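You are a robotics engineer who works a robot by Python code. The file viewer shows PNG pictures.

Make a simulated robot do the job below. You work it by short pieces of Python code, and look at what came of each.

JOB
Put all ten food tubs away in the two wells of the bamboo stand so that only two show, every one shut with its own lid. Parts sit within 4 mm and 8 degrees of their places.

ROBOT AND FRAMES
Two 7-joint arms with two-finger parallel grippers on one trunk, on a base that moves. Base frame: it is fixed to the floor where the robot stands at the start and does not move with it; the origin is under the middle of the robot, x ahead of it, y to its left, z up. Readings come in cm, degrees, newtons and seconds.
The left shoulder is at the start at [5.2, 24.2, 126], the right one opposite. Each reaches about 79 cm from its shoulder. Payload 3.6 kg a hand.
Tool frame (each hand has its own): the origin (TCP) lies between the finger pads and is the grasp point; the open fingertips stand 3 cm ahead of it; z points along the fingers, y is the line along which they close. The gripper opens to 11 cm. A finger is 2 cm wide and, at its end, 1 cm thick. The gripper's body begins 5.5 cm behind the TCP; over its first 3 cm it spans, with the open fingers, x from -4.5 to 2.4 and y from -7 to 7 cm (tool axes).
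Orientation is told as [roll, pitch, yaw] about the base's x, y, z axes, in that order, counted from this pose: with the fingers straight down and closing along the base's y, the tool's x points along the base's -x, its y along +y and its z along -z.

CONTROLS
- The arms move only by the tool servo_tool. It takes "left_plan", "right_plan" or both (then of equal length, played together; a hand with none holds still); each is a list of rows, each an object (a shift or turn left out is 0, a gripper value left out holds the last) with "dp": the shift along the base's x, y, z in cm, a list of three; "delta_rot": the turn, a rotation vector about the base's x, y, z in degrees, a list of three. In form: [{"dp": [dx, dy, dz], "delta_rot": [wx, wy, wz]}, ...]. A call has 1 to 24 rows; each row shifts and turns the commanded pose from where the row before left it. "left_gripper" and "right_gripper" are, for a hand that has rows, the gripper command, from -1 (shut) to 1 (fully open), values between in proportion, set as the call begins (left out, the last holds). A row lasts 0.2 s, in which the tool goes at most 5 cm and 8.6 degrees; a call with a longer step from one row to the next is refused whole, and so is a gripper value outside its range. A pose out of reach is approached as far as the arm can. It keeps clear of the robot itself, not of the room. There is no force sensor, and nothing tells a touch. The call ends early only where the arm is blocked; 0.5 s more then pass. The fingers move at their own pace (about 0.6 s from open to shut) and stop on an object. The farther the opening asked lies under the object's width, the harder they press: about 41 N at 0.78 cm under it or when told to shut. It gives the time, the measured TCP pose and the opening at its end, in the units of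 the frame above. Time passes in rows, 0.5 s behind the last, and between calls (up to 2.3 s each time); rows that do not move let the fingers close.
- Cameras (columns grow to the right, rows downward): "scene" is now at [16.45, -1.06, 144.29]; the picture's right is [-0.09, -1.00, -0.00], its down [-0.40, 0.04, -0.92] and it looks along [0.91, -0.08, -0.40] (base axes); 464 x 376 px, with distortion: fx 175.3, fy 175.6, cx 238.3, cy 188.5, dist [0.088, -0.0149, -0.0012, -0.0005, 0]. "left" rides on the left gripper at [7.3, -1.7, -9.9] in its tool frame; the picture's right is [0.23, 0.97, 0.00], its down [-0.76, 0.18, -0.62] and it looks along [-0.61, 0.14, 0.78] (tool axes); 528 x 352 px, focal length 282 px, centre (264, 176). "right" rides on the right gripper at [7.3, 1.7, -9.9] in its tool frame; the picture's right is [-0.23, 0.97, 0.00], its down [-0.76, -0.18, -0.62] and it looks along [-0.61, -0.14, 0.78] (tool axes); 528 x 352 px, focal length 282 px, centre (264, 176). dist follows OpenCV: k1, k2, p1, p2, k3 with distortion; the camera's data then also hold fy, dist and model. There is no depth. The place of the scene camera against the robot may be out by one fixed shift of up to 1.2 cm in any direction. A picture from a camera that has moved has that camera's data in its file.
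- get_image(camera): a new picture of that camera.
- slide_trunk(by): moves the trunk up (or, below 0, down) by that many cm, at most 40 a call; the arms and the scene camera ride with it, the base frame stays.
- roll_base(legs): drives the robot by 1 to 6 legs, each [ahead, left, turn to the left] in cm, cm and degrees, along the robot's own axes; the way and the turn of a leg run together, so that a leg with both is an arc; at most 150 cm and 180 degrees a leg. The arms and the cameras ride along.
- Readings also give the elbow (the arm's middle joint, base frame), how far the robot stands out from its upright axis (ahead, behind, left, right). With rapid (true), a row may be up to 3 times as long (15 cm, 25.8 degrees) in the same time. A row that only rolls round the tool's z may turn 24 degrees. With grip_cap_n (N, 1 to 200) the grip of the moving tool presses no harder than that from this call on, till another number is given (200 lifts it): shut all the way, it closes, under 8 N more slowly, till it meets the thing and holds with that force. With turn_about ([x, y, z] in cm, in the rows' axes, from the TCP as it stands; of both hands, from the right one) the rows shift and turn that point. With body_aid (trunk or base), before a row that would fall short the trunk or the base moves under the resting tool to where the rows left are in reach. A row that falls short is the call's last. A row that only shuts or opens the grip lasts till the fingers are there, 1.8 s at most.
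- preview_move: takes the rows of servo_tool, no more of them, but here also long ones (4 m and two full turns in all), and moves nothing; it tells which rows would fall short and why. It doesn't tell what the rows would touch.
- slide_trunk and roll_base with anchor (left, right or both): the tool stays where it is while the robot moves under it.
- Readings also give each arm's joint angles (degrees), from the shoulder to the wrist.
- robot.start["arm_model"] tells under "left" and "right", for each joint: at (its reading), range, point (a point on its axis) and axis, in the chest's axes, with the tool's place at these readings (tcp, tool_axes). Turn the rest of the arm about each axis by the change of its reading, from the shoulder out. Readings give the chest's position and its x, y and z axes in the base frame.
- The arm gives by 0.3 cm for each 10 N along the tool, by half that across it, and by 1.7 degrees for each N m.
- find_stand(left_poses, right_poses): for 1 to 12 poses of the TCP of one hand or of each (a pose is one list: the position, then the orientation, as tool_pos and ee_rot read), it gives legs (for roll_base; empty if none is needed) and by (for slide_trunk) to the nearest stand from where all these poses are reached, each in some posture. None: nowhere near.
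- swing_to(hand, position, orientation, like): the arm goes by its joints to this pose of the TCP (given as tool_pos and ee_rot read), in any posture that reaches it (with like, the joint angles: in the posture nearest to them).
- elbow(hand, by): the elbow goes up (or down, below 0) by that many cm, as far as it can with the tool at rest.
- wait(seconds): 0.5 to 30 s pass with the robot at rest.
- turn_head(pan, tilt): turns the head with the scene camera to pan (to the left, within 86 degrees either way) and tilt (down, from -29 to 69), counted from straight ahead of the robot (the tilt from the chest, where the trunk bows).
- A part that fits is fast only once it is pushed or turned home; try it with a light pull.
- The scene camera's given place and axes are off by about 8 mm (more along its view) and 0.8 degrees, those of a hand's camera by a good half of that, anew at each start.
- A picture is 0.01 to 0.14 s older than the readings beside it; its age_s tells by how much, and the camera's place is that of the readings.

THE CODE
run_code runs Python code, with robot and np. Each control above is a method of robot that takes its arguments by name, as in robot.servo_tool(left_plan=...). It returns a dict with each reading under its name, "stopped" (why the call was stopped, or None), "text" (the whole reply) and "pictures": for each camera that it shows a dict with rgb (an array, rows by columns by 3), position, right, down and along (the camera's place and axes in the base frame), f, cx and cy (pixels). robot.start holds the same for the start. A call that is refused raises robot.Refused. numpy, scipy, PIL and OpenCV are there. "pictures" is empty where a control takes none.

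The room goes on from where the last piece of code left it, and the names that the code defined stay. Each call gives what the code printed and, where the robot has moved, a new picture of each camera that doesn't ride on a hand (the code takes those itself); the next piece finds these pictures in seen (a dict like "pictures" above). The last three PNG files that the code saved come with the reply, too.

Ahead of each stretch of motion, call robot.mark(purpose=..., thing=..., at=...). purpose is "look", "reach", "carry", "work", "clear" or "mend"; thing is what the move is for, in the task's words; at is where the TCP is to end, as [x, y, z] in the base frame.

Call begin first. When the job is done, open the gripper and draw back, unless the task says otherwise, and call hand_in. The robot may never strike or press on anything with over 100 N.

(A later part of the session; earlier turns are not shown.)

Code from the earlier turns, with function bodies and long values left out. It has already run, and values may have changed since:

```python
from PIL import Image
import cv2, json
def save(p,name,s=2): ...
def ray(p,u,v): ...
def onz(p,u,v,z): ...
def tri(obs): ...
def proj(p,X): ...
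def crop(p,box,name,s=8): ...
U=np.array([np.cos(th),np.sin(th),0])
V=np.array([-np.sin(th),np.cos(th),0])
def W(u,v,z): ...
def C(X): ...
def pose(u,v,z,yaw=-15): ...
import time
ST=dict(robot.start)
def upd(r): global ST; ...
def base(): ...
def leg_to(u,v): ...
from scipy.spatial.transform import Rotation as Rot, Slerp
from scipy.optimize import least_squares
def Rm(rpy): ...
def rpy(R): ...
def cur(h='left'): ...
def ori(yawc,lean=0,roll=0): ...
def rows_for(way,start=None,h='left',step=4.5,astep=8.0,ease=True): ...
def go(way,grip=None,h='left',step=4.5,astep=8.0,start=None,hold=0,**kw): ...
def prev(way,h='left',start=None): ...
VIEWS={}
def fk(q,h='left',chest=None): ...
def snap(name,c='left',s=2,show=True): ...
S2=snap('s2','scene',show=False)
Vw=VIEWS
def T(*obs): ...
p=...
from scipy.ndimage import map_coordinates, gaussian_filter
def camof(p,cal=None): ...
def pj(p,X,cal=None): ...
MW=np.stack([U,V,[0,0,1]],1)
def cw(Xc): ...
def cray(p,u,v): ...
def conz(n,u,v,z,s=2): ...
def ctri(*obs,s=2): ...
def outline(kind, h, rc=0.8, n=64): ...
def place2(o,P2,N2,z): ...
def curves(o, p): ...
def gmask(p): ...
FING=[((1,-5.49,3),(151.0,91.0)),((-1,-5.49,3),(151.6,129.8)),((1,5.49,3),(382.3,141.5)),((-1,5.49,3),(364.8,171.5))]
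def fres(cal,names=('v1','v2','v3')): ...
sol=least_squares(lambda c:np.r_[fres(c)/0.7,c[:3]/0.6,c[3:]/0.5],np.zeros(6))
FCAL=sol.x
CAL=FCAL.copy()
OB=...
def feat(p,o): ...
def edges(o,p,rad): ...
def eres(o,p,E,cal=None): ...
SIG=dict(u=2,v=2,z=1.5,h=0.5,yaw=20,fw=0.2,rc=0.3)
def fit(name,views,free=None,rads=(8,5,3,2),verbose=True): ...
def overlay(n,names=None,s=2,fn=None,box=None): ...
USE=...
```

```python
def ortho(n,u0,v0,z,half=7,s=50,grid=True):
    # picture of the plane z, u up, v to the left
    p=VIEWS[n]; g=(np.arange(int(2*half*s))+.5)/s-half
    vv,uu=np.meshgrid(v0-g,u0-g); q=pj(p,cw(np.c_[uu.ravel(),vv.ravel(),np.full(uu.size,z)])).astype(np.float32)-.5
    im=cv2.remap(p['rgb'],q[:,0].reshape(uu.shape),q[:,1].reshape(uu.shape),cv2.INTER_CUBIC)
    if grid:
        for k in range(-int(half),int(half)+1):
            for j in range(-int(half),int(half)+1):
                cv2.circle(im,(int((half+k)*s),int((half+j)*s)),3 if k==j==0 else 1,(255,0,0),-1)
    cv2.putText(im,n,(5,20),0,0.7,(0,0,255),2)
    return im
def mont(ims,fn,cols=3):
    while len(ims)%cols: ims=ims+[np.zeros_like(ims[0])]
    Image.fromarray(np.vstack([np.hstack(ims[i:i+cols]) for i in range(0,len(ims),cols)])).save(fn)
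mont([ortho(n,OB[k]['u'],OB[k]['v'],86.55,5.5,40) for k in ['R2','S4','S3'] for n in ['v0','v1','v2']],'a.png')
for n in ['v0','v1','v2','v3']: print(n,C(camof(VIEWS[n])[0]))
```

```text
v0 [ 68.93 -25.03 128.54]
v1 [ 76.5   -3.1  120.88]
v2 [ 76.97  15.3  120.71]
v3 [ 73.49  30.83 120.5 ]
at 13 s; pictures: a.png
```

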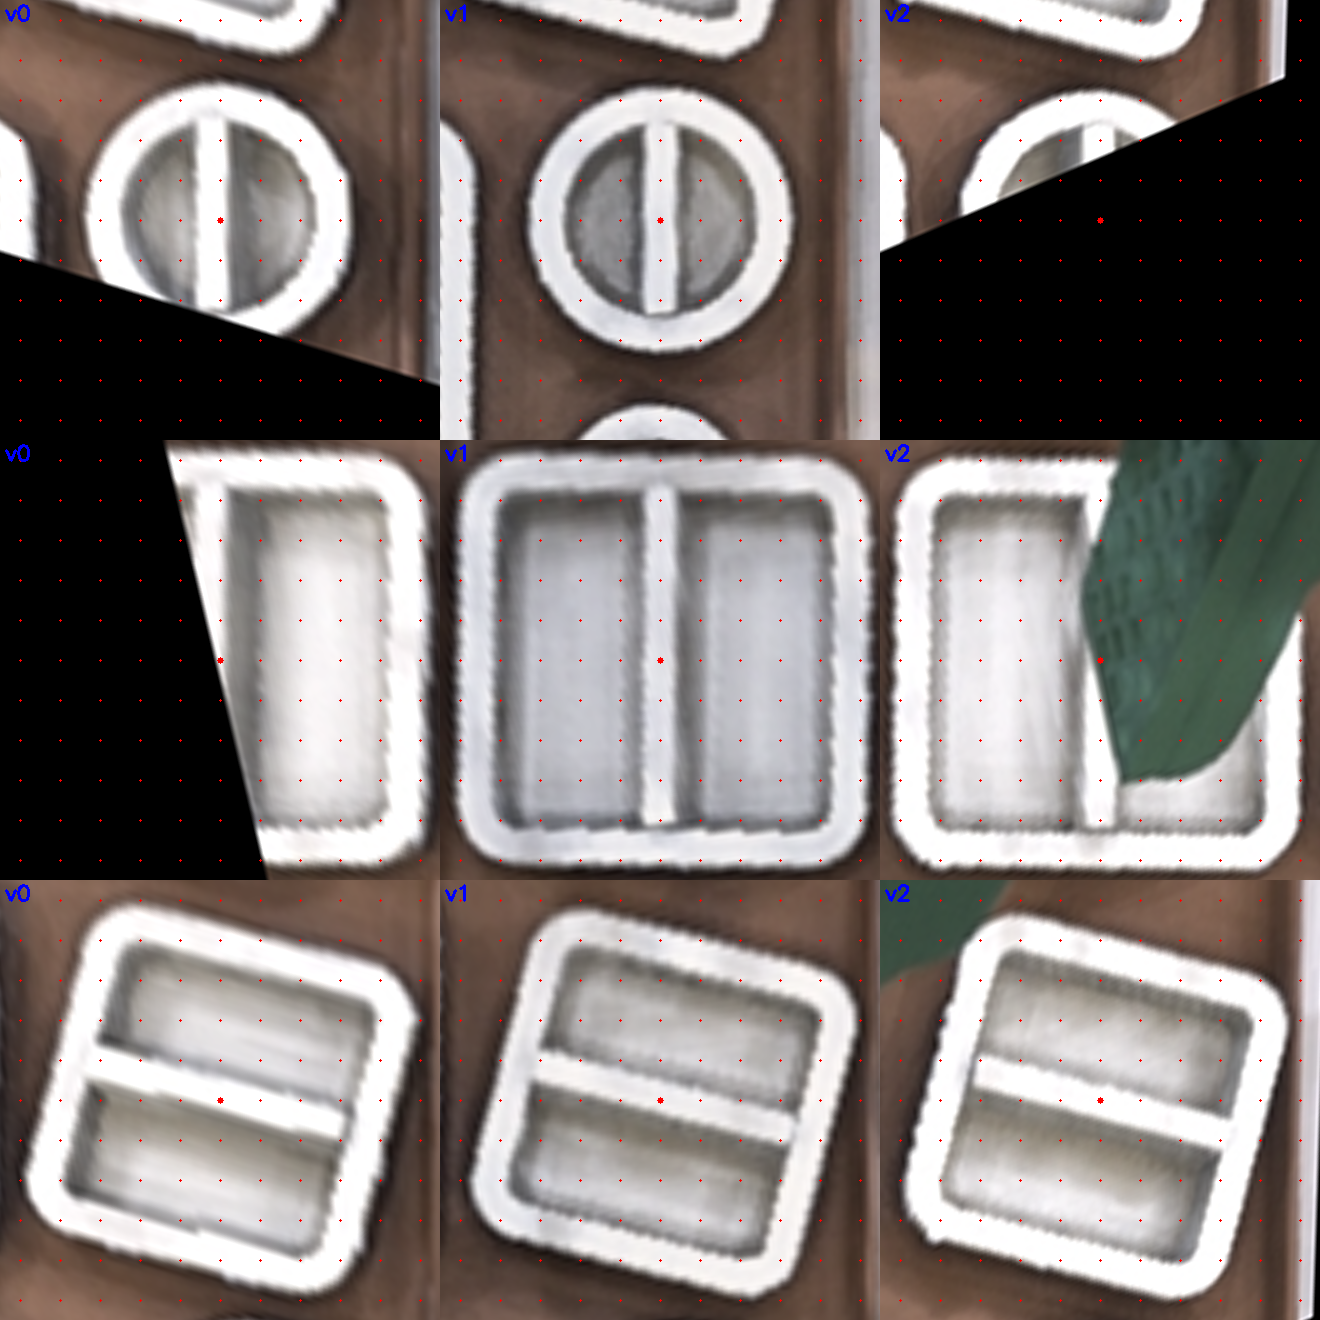

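```python
def sp(u,v,z): return C(onz(S2,120+u/7,115+v/7,z))
print('check r4',sp(245,465,94.35),'s4',sp(512,452,94.3),'r1',sp(402,330,88.4),'S4',sp(812,563,86.5),'R4',sp(1030,493,86.5),'R3',sp(866,448,86.5))
print('r5',sp(608,268,96.3))
print('s5',[sp(*q,96.3) for q in [(355,122),(505,88),(570,155),(410,200)]])
print('s3',[sp(*q,92.3) for q in [(668,168),(760,178),(735,232),(632,215)]])
print('S1',sp(910,315,86.5),'S2',sp(890,372,86.5),'R5',sp(1049,380,86.5))
print('v0 S1',conz('v0',1014,385,86.55),'S2',conz('v0',1016,333,86.55),'R5',conz('v0',905,378,86.55))
print('v2 r5',conz('v2',515,467,96.3),'s1 bits',conz('v2',620+140/2,320/2,88.3),conz('v2',620+108/2,270/2,84.7),conz('v2',620+130/2,150/2,84.7))
def stand(poses,hand='left'):
    r=robot.find_stand(**{hand+'_poses':poses})
    if r['legs'] is None: return None
    p,h=base()
    for l in r['legs']:
        c,s=np.cos(np.radians(h)),np.sin(np.radians(h)); p=p+np.array([c*l[0]-s*l[1],s*l[0]+c*l[1],0]); h+=l[2]
    return C(p)[:2].round(1).tolist(),h,r['by']
def ps(u,v,z,yaw=0,lean=0): return [*map(float,W(u,v,z)),*map(float,rpy(ori(yaw,lean)))]
for a in [(101.3,42.3,91.6,30,0),(104,42,91.6,30,0),(106,42,91.6,30,0),(108,42,91.6,30,0),(118.5,11,89.5,0,0),(116,11,89.5,0,0),(118.5,11,89.5,0,10),(114.5,-1.5,89,0,0),(113,37,96,35,30),(115,26,92,25,30),(92.2,41.7,95,30,0)]:
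    print(a,stand([ps(*a)]))
```

```text
check r4 [80.   36.66 94.35] s4 [86.3  24.03 94.3 ] r1 [99.59 42.29 88.4 ] S4 [91.33  8.11 86.5 ] R4 [101.98  -2.42  86.5 ] R3 [102.14   8.7   86.5 ]
r5 [101.67  26.15  96.3 ]
s5 [array([111.02,  51.84,  96.3 ]), array([119.82,  44.85,  96.3 ]), array([113.01,  35.37,  96.3 ]), array([103.66,  42.13,  96.3 ])]
s3 [array([120.28,  31.76,  92.3 ]), array([121.6 ,  24.67,  92.3 ]), array([114.16,  23.33,  92.3 ]), array([113.37,  31.18,  92.3 ])]
S1 [117.09  10.8   86.5 ] S2 [110.22   9.91  86.5 ] R5 [113.43  -0.67  86.5 ]
v0 S1 [119.1   10.27  86.55] S2 [111.97   9.02  86.55] R5 [114.94  -0.22  86.55]
v2 r5 [97.48 24.05 96.3 ] s1 bits [79.45 27.26 88.3 ] [78.84 26.9  84.7 ] [75.73 25.78 84.7 ]
(101.3, 42.3, 91.6, 30, 0) None
(104, 42, 91.6, 30, 0) None
(106, 42, 91.6, 30, 0) None
(108, 42, 91.6, 30, 0) None
(118.5, 11, 89.5, 0, 0) None
(116, 11, 89.5, 0, 0) None
(118.5, 11, 89.5, 0, 10) None
(114.5, -1.5, 89, 0, 0) ([31.6, -12.2], -60.1, -30.0)
(113, 37, 96, 35, 30) None
(115, 26, 92, 25, 30) ([31.6, -12.2], -45.1, -30.0)
(92.2, 41.7, 95, 30, 0) ([31.6, -12.2], -45.1, -10.0)
at 13 s; pictures: scene
```

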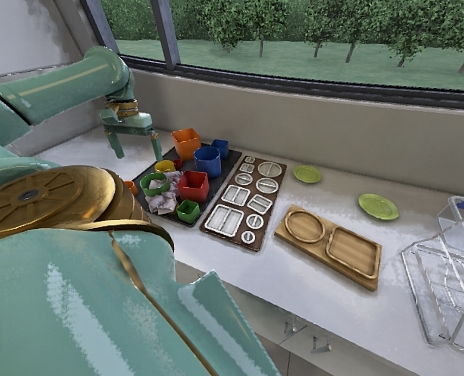

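```python
robot.mark(purpose='look',thing='room between base and cabinet',at=cur()[0].tolist())
upd(robot.turn_head(pan=10,tilt=69))
S3=snap('s3v','scene',s=3)
print(C(S3['position']),S3['along'])
```

```text
[ 42.3  -17.05 137.14] [ 0.3  -0.21 -0.93]
at 14 s; pictures: scene, s3v.png
```

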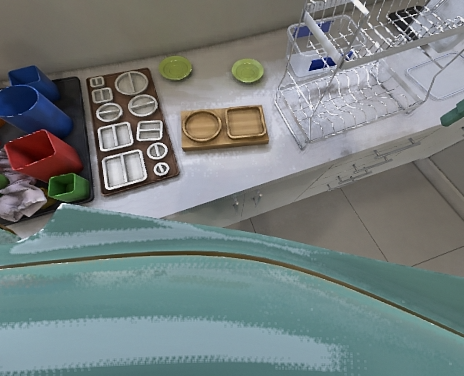

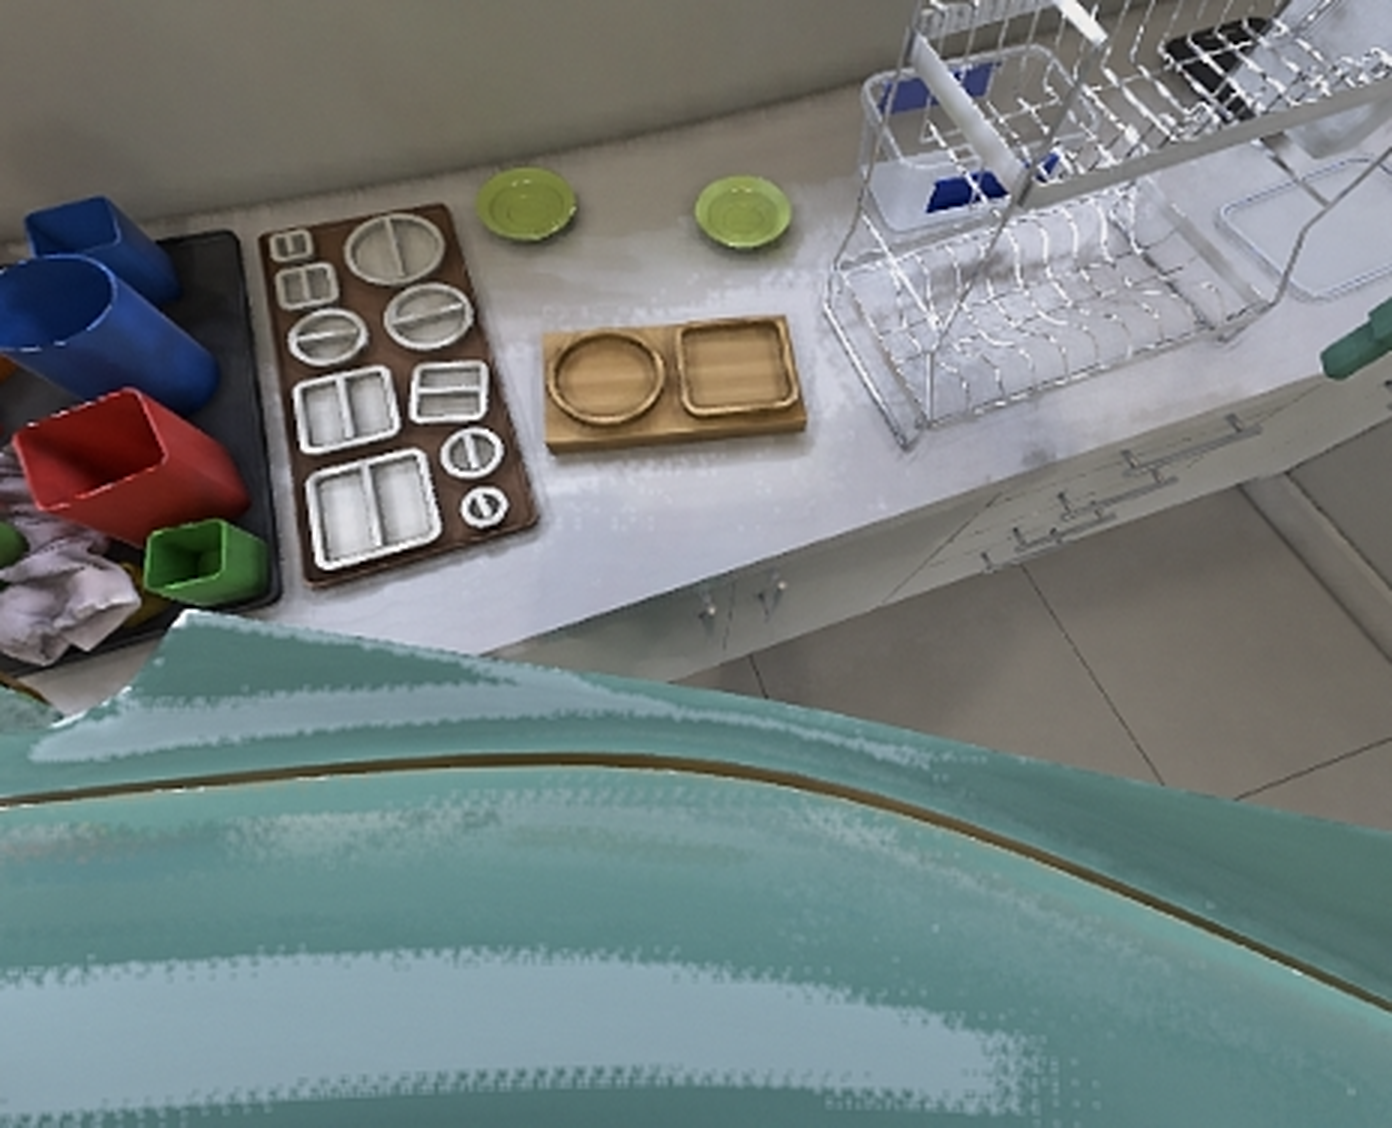

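```python
robot.mark(purpose='reach',thing='largest round tub',at=W(95,22,107).tolist())
upd(robot.turn_head(pan=48,tilt=38))
r=upd(robot.roll_base(legs=[leg_to(34.3,-10.3)+[0]])); print(C(base()[0]),base()[1],ST['stands out'])
go([(W(94,23,108),ori(15,5))]); snap('v4')
r=upd(robot.slide_trunk(by=-20,anchor='left')); print(r['text'])
print([C(x) for x in fk(ST['left_joint angles'])[2]])
snap('v5')
```

```text
[ 34.3  -10.45   0.  ] -45.6 [46.8, 30.6, 71.4, 59.9]
at [ 94.2   23.09 108.12] err [0.2  0.09 0.12] 0.15 w 10.98 t 18.5
clock: 21.2
left_tool_pos: [96.97, -2.06, 108.12]
left_ee_rot: [0.0, -5.0, 0.2]
left_gripper_width: 10.98
left_joint angles: [107.6, 97.2, -68.1, 98.1, 152.6, -151.7, 108.6]
left_elbow: [76.22, 14.38, 113.57]
left hand out of reach, approached as far as the arm can: row 1
right_tool_pos: [32.89, -75.83, 99.89]
right_ee_rot: [0.0, 0.0, -45.3]
right_gripper_width: 11.0
right_joint angles: [88.4, 77.8, -62.8, 117.5, 141.7, -130.9, 87.1]
right_elbow: [5.13, -70.05, 111.9]
trunk travel left (down, up): [-24.2, 52.1]
robot x, y, heading: [30.42, -18.97, -45.6]
stands out: [46.9, 30.6, 64.6, 61.1]
chest position: [35.86, -24.16, 112.97]
chest axes: [[0.6887, -0.6961, -0.2029], [0.7109, 0.7033, 0.0], [0.1427, -0.1443, 0.9792]]
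head pan, tilt: [48.1, 37.9]
[array([ 51.31,  -0.01, 112.6 ]), array([ 54.74,   5.87, 112.6 ]), array([ 58.42,  14.47, 112.48]), array([ 69.38,  33.55, 113.55]), array([ 77.8 ,  31.75, 117.97]), array([ 92.53,  22.58, 127.04]), array([ 92.99,  22.71, 121.56])]
at 21 s; pictures: scene, v4.png, v5.png
```

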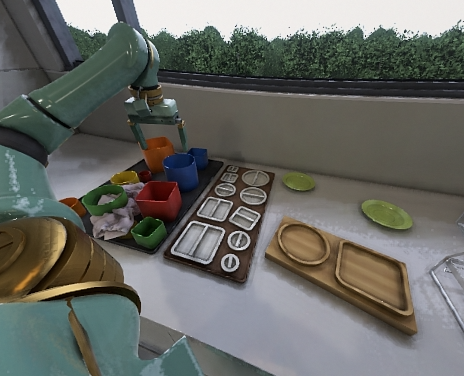

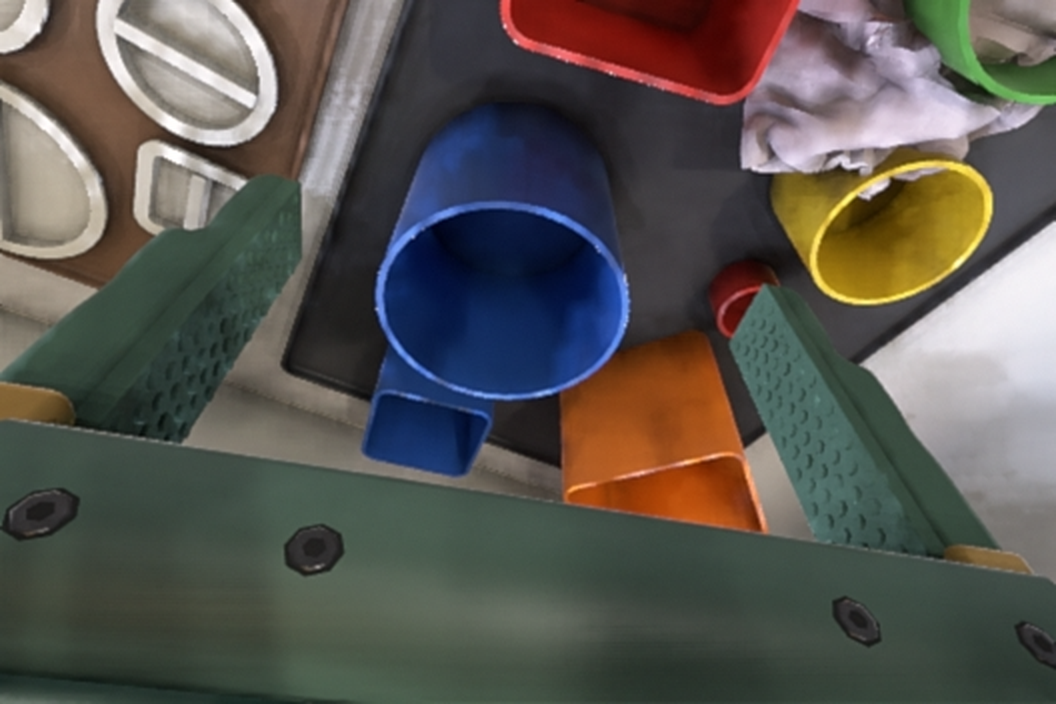

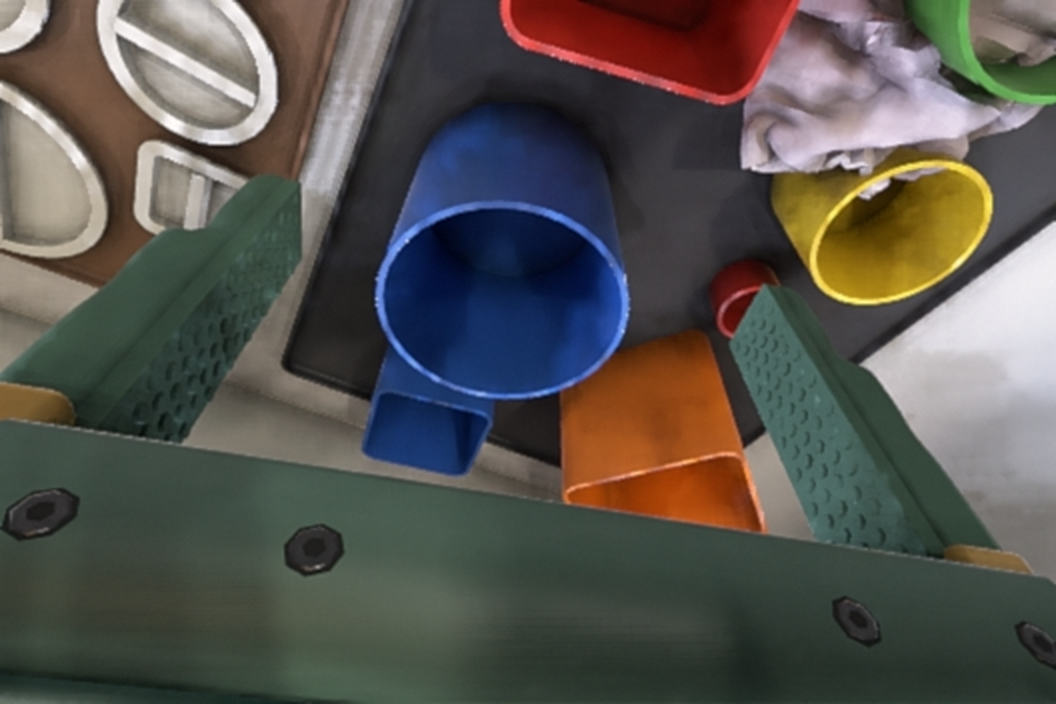

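```python
OB['r5']=dict(type='tub',kind='R',u=103.3,v=26.0,z=96.3,h=5.65)
OB['s3']=dict(type='tub',kind='S',u=119,v=27.5,z=92.3,h=3.85,yaw=8,rc=1.05)
OB['s5']=dict(type='tub',kind='S',u=113.5,v=43.3,z=96.3,h=5.65,yaw=-38,rc=1.3)
fit('r5',['v2','v3','v4','v5'])
fit('s3',['v4','v5'],free=['u','v','yaw']);fit('s5',['v4','v5'],free=['u','v','yaw'])
fit('r3',['v2','v3','v4','v5']);fit('s4',['v1','v2','v3','v4','v5'])
overlay('v5')
print(ctri(('v0',659,171),('v1',165,158)),ctri(('v0',776,52),('v1',347,78)),ctri(('v0',739,262),('v1',292,318)))
mont([ortho('v0',84.5,-18.5,87,9,36),ortho('v1',84.5,-18.5,87,9,36),ortho('v0',81.5,-33,87,9,36)],'a.png',2)
```

```text
r5 {'u': 102.89, 'v': 25.88, 'z': 96.41, 'h': 5.62} {'v2': (11, 0.24), 'v4': (64, 0.12), 'v5': (64, 0.12)}
s3 {'u': 118.5, 'v': 27.42, 'z': 92.3, 'h': 3.85, 'yaw': 9.6, 'rc': 1.05} {'v4': (31, 0.17), 'v5': (31, 0.17)}
s5 {'u': 113.25, 'v': 43.61, 'z': 96.3, 'h': 5.65, 'yaw': -37.71, 'rc': 1.3} {'v4': (23, 0.13), 'v5': (24, 0.12)}
r3 {'u': 92.29, 'v': 41.79, 'z': 92.47, 'h': 3.84} {'v2': (21, 0.27), 'v3': (53, 1.06), 'v4': (63, 0.11), 'v5': (63, 0.1)}
s4 {'u': 87.37, 'v': 24.17, 'z': 94.31, 'h': 4.75, 'yaw': 13.59, 'rc': 1.16} {'v1': (28, 0.35), 'v2': (62, 0.14), 'v3': (43, 1.25), 'v4': (21, 0.2), 'v5': (21, 0.17)}
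(array([ 85.75, -20.54,  89.3 ]), [0.11, 0.11]) (array([ 80.96, -11.55,  86.81]), [0.22, 0.22]) (array([ 95.81, -15.25,  87.65]), [0.25, 0.25])
at 21 s; pictures: v5.png, a.png
```

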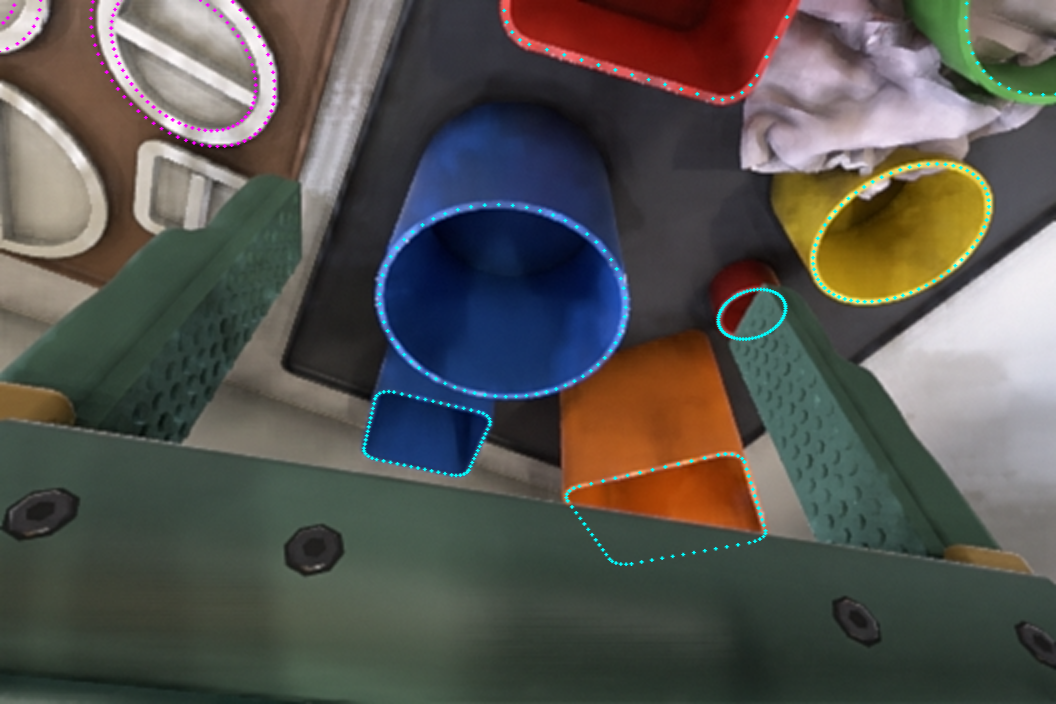

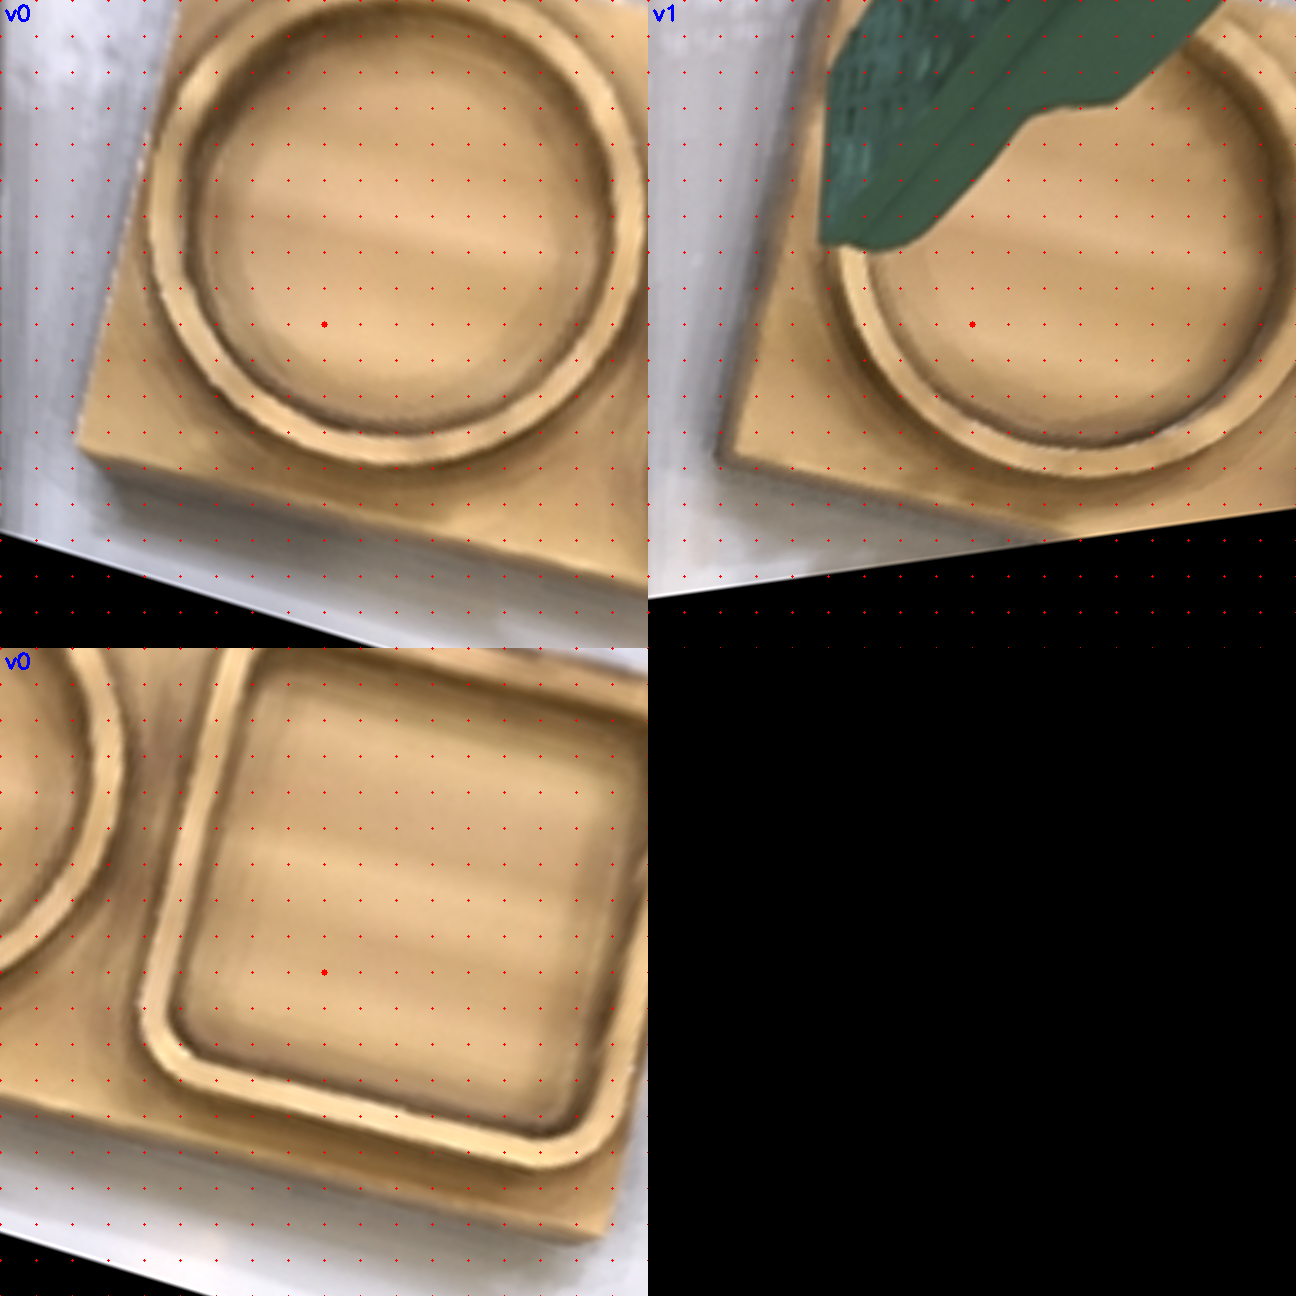

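```python
OB['wR']=dict(type='lid',kind='R',u=86.9,v=-20.7,z=88.2,h=6.7,fw=0.75,t=0.0)
OB['wS']=dict(type='lid',kind='S',u=83.3,v=-35.2,z=88.2,h=6.7,fw=0.75,t=0.0,yaw=-13.5,rc=2.0)
fit('wR',['v0','v1'],rads=(6,4,3,2))
OB['wS']['z']=OB['wR']['z']
fit('wS',['v0'],free=['u','v','yaw','h','fw','rc'],rads=(6,4,3,2))
overlay('v0',['wR','wS'],s=4,fn='a.png',box=(150,0,410,160));overlay('v1',['wR'],s=5,fn='b.png',box=(0,0,200,170))
# tub feet: draw circles at trial mat heights
p=VIEWS['v5'];im=cv2.resize(p['rgb'],None,fx=4,fy=4,interpolation=cv2.INTER_CUBIC)
im=np.clip((im/255.)**0.6*255,0,255).astype(np.uint8)
for k in ['r5','r3','r1','s5']:
    o=OB[k];P2,N2=outline(o['kind'],o['h']+0.15,o.get('rc',1)+.15)
    for z,c in[(84.0,(255,0,0)),(85.0,(0,255,0))]:
        for q in pj(p,place2(o,P2,N2,z)[0])*4: cv2.circle(im,(int(q[0]),int(q[1])),1,c,-1)
Image.fromarray(im[150:900,750:1900]).save('c.png')
```

```text
wR {'u': 86.68, 'v': -20.71, 'z': 88.73, 'h': 6.59, 'fw': 0.72} {'v0': (123, 0.16), 'v1': (70, 0.3)}
wS {'u': 83.23, 'v': -35.23, 'z': 88.73, 'h': 6.57, 'fw': 0.7, 'yaw': -13.39, 'rc': 2.2} {'v0': (121, 0.09)}
at 21 s; pictures: a.png, b.png, c.png
```

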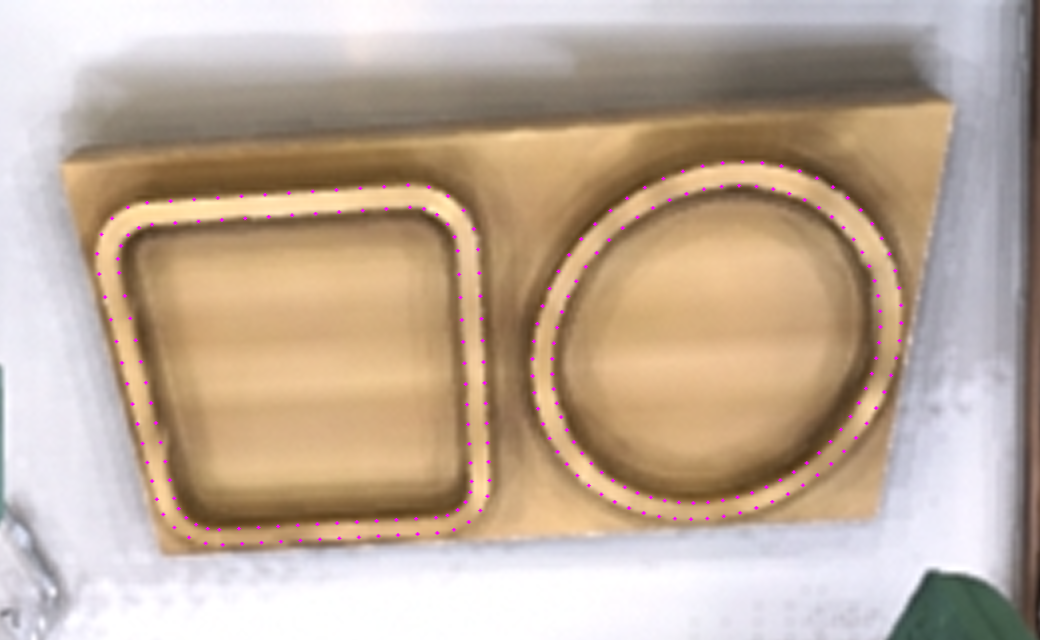

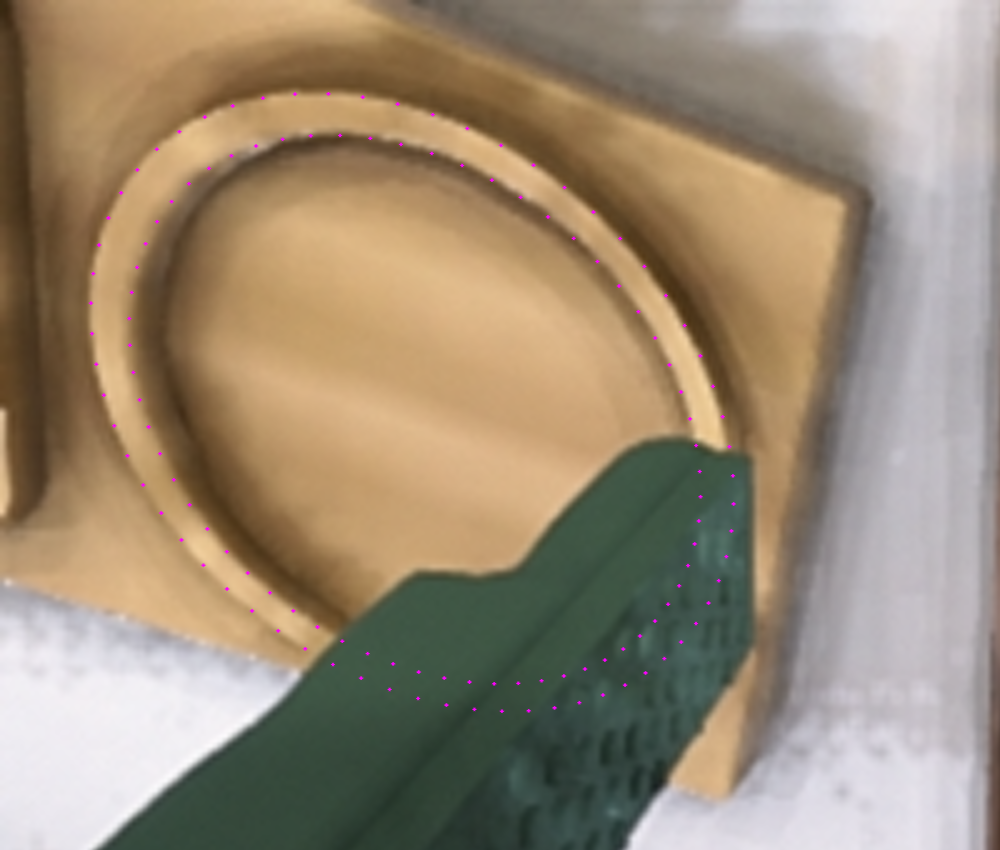

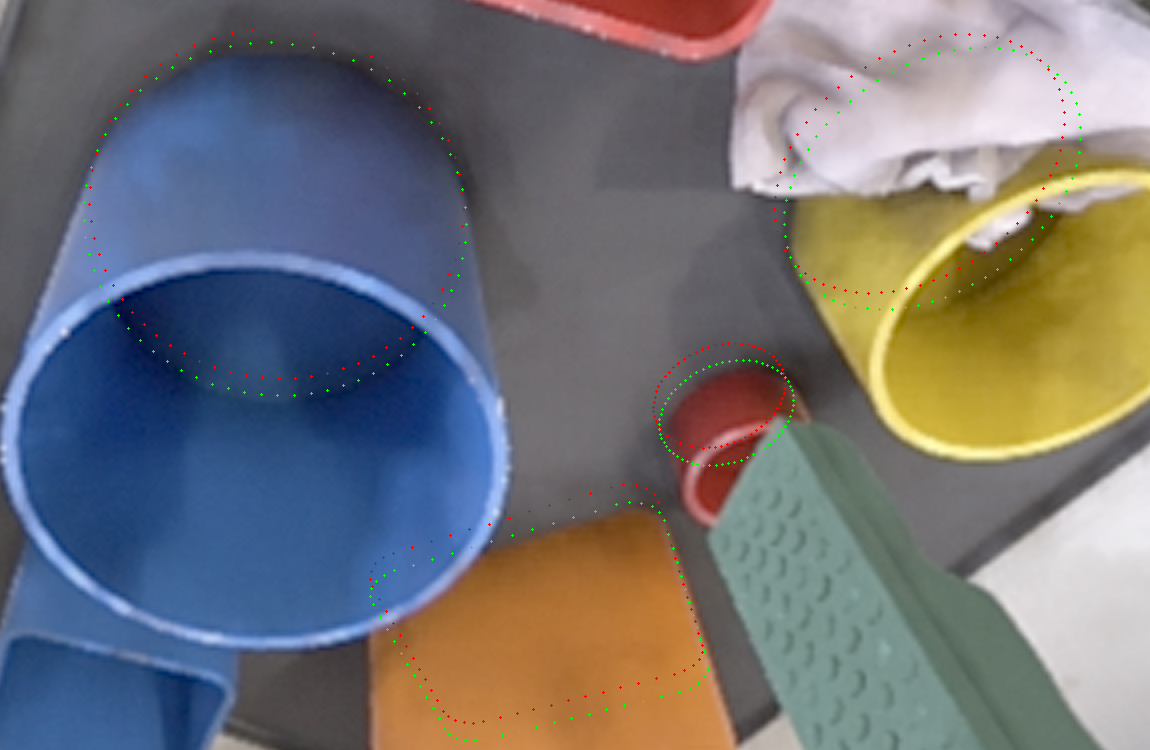

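```python
USE.update({'r5':['v2','v4','v5'],'s3':['v4','v5'],'s5':['v4','v5'],'r3':['v2','v3','v4','v5'],'s4':['v1','v2','v3','v4','v5'],'wR':['v0','v1'],'wS':['v0'],'R3':['v0','v1','v2','v4','v5'],'r4':['v2','v3','v4','v5']})
def ba(USE,rad=2.5,vs=(0.04,0.08),fw=0.5,extra=None):
    global CAL
    names=list(USE); views=sorted({n for v in USE.values() for n in v})
    Es={(k,n):edges(OB[k],VIEWS[n],rad) for k in names for n in USE[k]}
    keys=[(k,q) for k in names for q in SIG if q in OB[k]]
    x0=np.r_[CAL,np.zeros(6*len(views)),[OB[k][q] for k,q in keys]]; nv=6+6*len(views)
    sg=np.array([SIG[q]*0.3 for k,q in keys])
    def f(x):
        O={k:dict(OB[k]) for k in names}
        for (k,q),val in zip(keys,x[nv:]): O[k][q]=val
        r=[]
        for (k,n),E in Es.items():
            i=views.index(n); e=eres(O[k],VIEWS[n],E,x[:6]+x[6+6*i:12+6*i])/0.4
            r.append(np.sign(e)*np.sqrt(np.log1p(e*e))*0.35)
        r.append(x[6:nv]/np.tile([vs[0]]*3+[vs[1]]*3,len(views))); r.append(fres(x[:6])/fw); r.append(x[:3]/0.7); r.append(x[3:6]/0.5); r.append((x[nv:]-x0[nv:])/sg)
        for grp in (['R1','R2','R3','R4','R5','S1','S2','S3','S4','S5'],['wR','wS']):
            zs=np.array([O[k]['z'] for k in grp if k in O])
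            if len(zs): r.append((zs-zs.mean())/0.03)
        zs=np.array([O[k]['z']-2*int(k[1]) for k in names if k[0] in 'rs'])
        r.append((zs-zs.mean())/0.06)
        return np.concatenate(r)
    s=least_squares(f,x0,x_scale='jac',max_nfev=15)
    CAL=s.x[:6].copy()
    for (k,q),val in zip(keys,s.x[nv:]): OB[k][q]=float(val)
    sd=np.sqrt(np.diag(np.linalg.inv(s.jac.T@s.jac)))
    print('CAL',CAL,'sd',sd[:6],'fing',fres(CAL))
    for i,n in enumerate(views): print(n,s.x[6+6*i:12+6*i])
    for k in names: print(k,{q:round(v,2) for q,v in OB[k].items() if q in SIG})
t=time.time();ba(USE);print(time.time()-t)
print(ctri(('v0',150*2+949/2,102/2),('v1',845/2.5,202/2.5)),ctri(('v0',300+878/2,519/2),('v1',728/2.5,797/2.5)))
```

```text
CAL [-0.15 -0.13  1.06  0.06 -0.24 -0.31] sd [0.02 0.03 0.03 0.1  0.07 0.06] fing [ 0.23 -0.55  0.21  0.17  0.06 -0.47 -0.66  0.95]
v0 [-0.    0.   -0.01 -0.01 -0.02  0.03]
v1 [0.03 0.   0.03 0.03 0.05 0.05]
v2 [-0.   -0.   -0.02  0.03  0.   -0.04]
v3 [ 0.01  0.04 -0.02 -0.08 -0.01 -0.  ]
v4 [-0.01 -0.02  0.01  0.02 -0.01 -0.05]
v5 [-0.01 -0.02 -0.01  0.02 -0.   -0.05]
r1 {'u': 101.16, 'v': 42.31, 'z': 88.29, 'h': 2.04}
r2 {'u': 77.47, 'v': 49.35, 'z': 90.31, 'h': 2.95}
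r3 {'u': 92.25, 'v': 41.76, 'z': 92.3, 'h': 3.84}
r4 {'u': 81.1, 'v': 37.09, 'z': 94.28, 'h': 4.74}
s2 {'u': 77.05, 'v': 20.69, 'z': 90.27, 'h': 2.95, 'yaw': -4.59, 'rc': 0.95}
s4 {'u': 87.33, 'v': 24.11, 'z': 94.28, 'h': 4.75, 'yaw': 13.68, 'rc': 1.16}
R1 {'u': 75.88, 'v': -3.68, 'z': 86.5, 'h': 2.36, 'fw': 0.83}
R2 {'u': 82.88, 'v': -3.87, 'z': 86.49, 'h': 3.28, 'fw': 0.85}
R3 {'u': 103.56, 'v': 8.05, 'z': 86.51, 'h': 4.17, 'fw': 0.84}
R4 {'u': 103.48, 'v': -3.24, 'z': 86.5, 'h': 5.08, 'fw': 0.85}
S3 {'u': 91.81, 'v': -3.24, 'z': 86.5, 'h': 4.17, 'fw': 0.84, 'yaw': -14.41, 'rc': 1.39}
S4 {'u': 92.8, 'v': 7.63, 'z': 86.49, 'h': 5.08, 'fw': 0.83, 'yaw': -0.5, 'rc': 1.53}
S5 {'u': 79.59, 'v': 6.85, 'z': 86.48, 'h': 5.98, 'fw': 0.85, 'yaw': -0.55, 'rc': 1.65}
r5 {'u': 102.92, 'v': 25.84, 'z': 96.29, 'h': 5.64}
s3 {'u': 118.43, 'v': 27.34, 'z': 92.29, 'h': 3.86, 'yaw': 9.93, 'rc': 1.06}
s5 {'u': 113.13, 'v': 43.44, 'z': 96.29, 'h': 5.66, 'yaw': -37.61, 'rc': 1.3}
wR {'u': 86.6, 'v': -20.79, 'z': 88.65, 'h': 6.59, 'fw': 0.72}
wS {'u': 83.14, 'v': -35.33, 'z': 88.65, 'h': 6.58, 'fw': 0.7, 'yaw': -13.35, 'rc': 2.21}
56.177523612976074
(array([ 80.82, -11.93,  87.28]), [0.03, 0.03]) (array([ 95.62, -15.31,  87.64]), [0.05, 0.05])
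at 21 s; pictures: none, as the robot has not moved
```

```python
def place2(o,P2,N2,z):
    Q=(Rot.from_rotvec(np.radians([o.get('tu',0),o.get('tv',0),0]))*Rot.from_euler('z',o.get('yaw',0),degrees=True)).as_matrix()
    X=np.c_[P2,np.broadcast_to(z,len(P2))-o['z']]@Q.T+[o['u'],o['v'],o['z']];N=np.c_[N2,np.zeros(len(P2))]@Q.T
    return cw(X),cw(N)
SIG.update(tu=3,tv=3)
def opose(o):
    Q=(Rot.from_rotvec(np.radians([o.get('tu',0),o.get('tv',0),0]))*Rot.from_euler('z',o.get('yaw',0),degrees=True)).as_matrix()
    return W(o['u'],o['v'],o['z']),MW@Q
def setpose(o,p,R):
    c=C(p); Q=MW.T@R; n=Q[:,2]; ax=np.cross([0,0,1],n); s=np.linalg.norm(ax); rv=ax/max(s,1e-9)*np.arcsin(s)
    Z=Rot.from_rotvec(rv).as_matrix().T@Q
    o.update(u=float(c[0]),v=float(c[1]),z=float(c[2]),tu=float(np.degrees(rv[0])),tv=float(np.degrees(rv[1])),yaw=float(np.degrees(np.arctan2(Z[1,0],Z[0,0]))))
HELD={}
def attach(k):
    p,R=cur(); q,Q=opose(OB[k]); HELD[k]=(R.T@(q-p),R.T@Q); return HELD[k][0]
def follow():
    p,R=cur()
    for k,(t,Q) in HELD.items(): setpose(OB[k],p+R@t,R@Q)
def toolfor(k,u,v,z,yaw):
    t,Q=HELD[k]; R=MW@Rot.from_euler('z',yaw,degrees=True).as_matrix()@Q.T
    return W(u,v,z)-R@t,R
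def tip(u,v,z,yaw,lean=0):
    R=ori(yaw,lean); return W(u,v,z)-3*R[:,2],R
def up(P_,dz): return (P_[0]+[0,0,dz],P_[1])
def info(): 
    pts=fk(ST['left_joint angles'])[2]; print('q',ST['left_joint angles'],'elbow',C(pts[3]),'trunk',round(ST['chest position'][2]-126,1))
o=OB['r5']; a=np.radians(20-90)
G=tip(o['u']+5.64*np.cos(a),o['v']+5.64*np.sin(a),94.1,20)
print(prev([up(G,5),G,up(G,4.5),(W(98,0,101.6),ori(0)),(W(84.7,-26,101.6),ori(-20)),(W(84.7,-26,99),ori(-20))]))
robot.mark(purpose='reach',thing='largest round tub',at=G[0].tolist())
go([up(G,5)],grip=3);info();snap('v6',show=False)
fit('r5',['v6'],free=['u','v'],rads=(4,2));overlay('v6')
```

```text
every row is in reach
at [104.85  20.37 102.08] err [ 0.   -0.17 -0.02] 0.54 w 3.0 t 22.2
q [101.8, 78.2, -72.8, 68.7, 134.2, -135.3, 90.1] elbow [ 77.79  27.21 113.51] trunk -13.0
r5 {'u': 102.8, 'v': 25.95, 'z': 96.29, 'h': 5.64} {'v6': (49, 0.47)}
at 22 s; pictures: scene, v6.png
```

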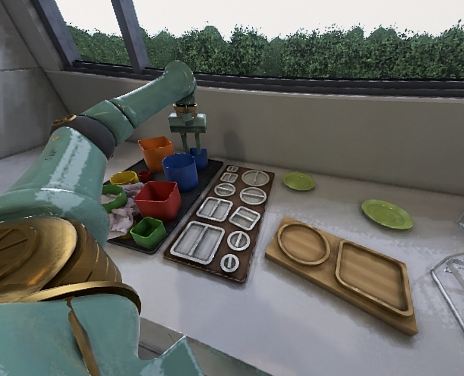

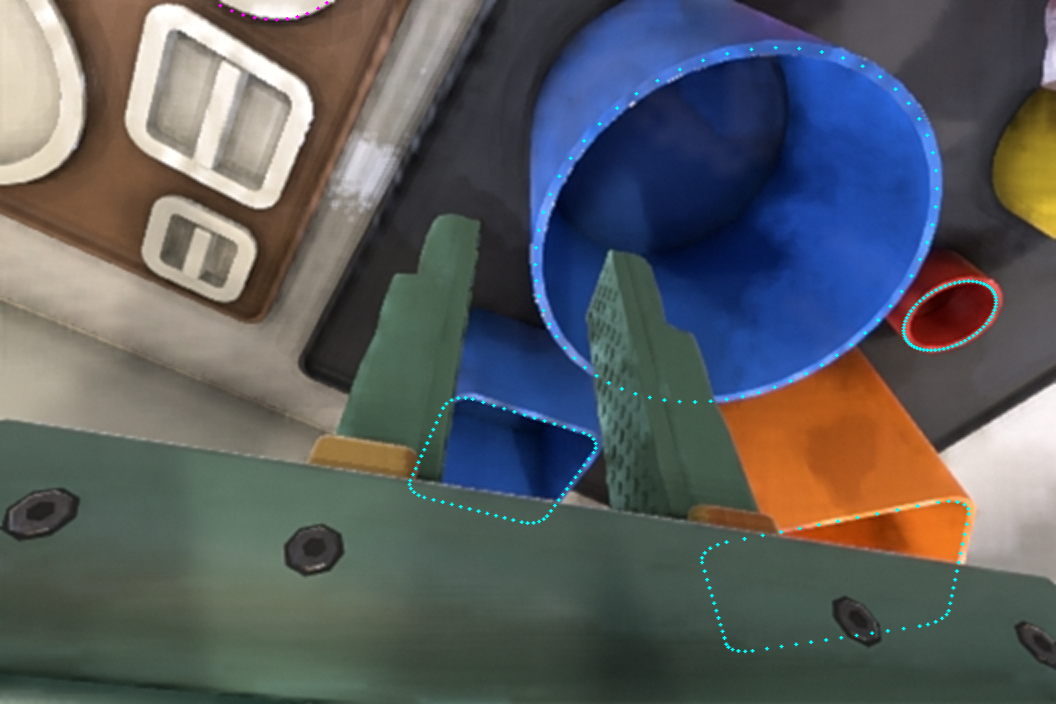

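```python
for n in ['v1','v2','v3','v4','v5','v6']:
    p=VIEWS[n]; Rc=np.stack([p['right'],p['down'],p['along']],1); print(n,(p['tR'].T@(p['position']-p['tp'])).round(3).tolist(), Rot.from_matrix(p['tR'].T@Rc).as_rotvec(degrees=True))
c=conz('v6',220,108,86.5);OB['S2']=dict(type='lid',kind='S',u=c[0],v=c[1],z=86.5,h=3.27,fw=0.85,yaw=0,rc=1.25)
c=conz('v6',200,249,86.5);OB['S1']=dict(type='lid',kind='S',u=c[0],v=c[1],z=86.5,h=2.37,fw=0.85,yaw=0,rc=1.1)
OB['R5']=dict(type='lid',kind='R',u=115.2,v=-0.7,z=86.5,h=5.98,fw=0.85)
fit('S2',['v0','v4','v6'],free=['u','v','yaw','h','rc','fw'],rads=(5,3,2));fit('S1',['v0','v6'],free=['u','v','yaw','h','rc','fw'],rads=(5,3,2));fit('R5',['v0','v4','v6'],free=['u','v'])
crop(VIEWS['v6'],(50,0,180,170),'a.png',7)
p=VIEWS['v6'];s=7;im=cv2.resize(p['rgb'],None,fx=s,fy=s,interpolation=cv2.INTER_CUBIC)
for sg in(-1,1):
    for x in(-1,1):
        for y in(1.5,2.5):
            for z in(3,2,1,0):
                q=pj(p,p['tp']+p['tR']@[x,sg*y,z])[0]*s; cv2.circle(im,(int(q[0]),int(q[1])),3,(255,255,0) if x>0 else (255,0,255),-1)
Image.fromarray(im[90*s:220*s,170*s:370*s]).save('b.png')
mont([ortho('v6',OB[k]['u'],OB[k]['v'],86.5,4,80) for k in['S1','S2']],'c.png',2);print(C(camof(p)[0]))
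```

```text
v1 [7.32, -1.709, -9.824] [-32.59 -25.83  73.61]
v2 [7.324, -1.684, -9.793] [-32.63 -25.86  73.79]
v3 [7.348, -1.73, -9.741] [-32.54 -25.82  73.78]
v4 [7.287, -1.769, -9.916] [-32.49 -25.63  73.81]
v5 [7.29, -1.772, -9.913] [-32.53 -25.66  73.9 ]
v6 [7.351, -1.524, -9.794] [-32.48 -25.94  73.86]
S2 {'u': 111.88, 'v': 9.4, 'z': 86.5, 'h': 3.25, 'fw': 0.8, 'yaw': -0.63, 'rc': 1.27} {'v0': (95, 0.46), 'v4': (43, 1.08), 'v6': (125, 0.14)}
S1 {'u': 118.86, 'v': 10.21, 'z': 86.5, 'h': 2.36, 'fw': 0.82, 'yaw': -0.33, 'rc': 1.2} {'v0': (126, 0.31), 'v6': (125, 0.14)}
R5 {'u': 115.28, 'v': -1.44, 'z': 86.5, 'h': 5.98, 'fw': 0.85} {'v0': (45, 0.28), 'v4': (42, 0.21), 'v6': (30, 0.4)}
[ 99.06  16.62 111.  ]
at 22 s; pictures: a.png, b.png, c.png
```

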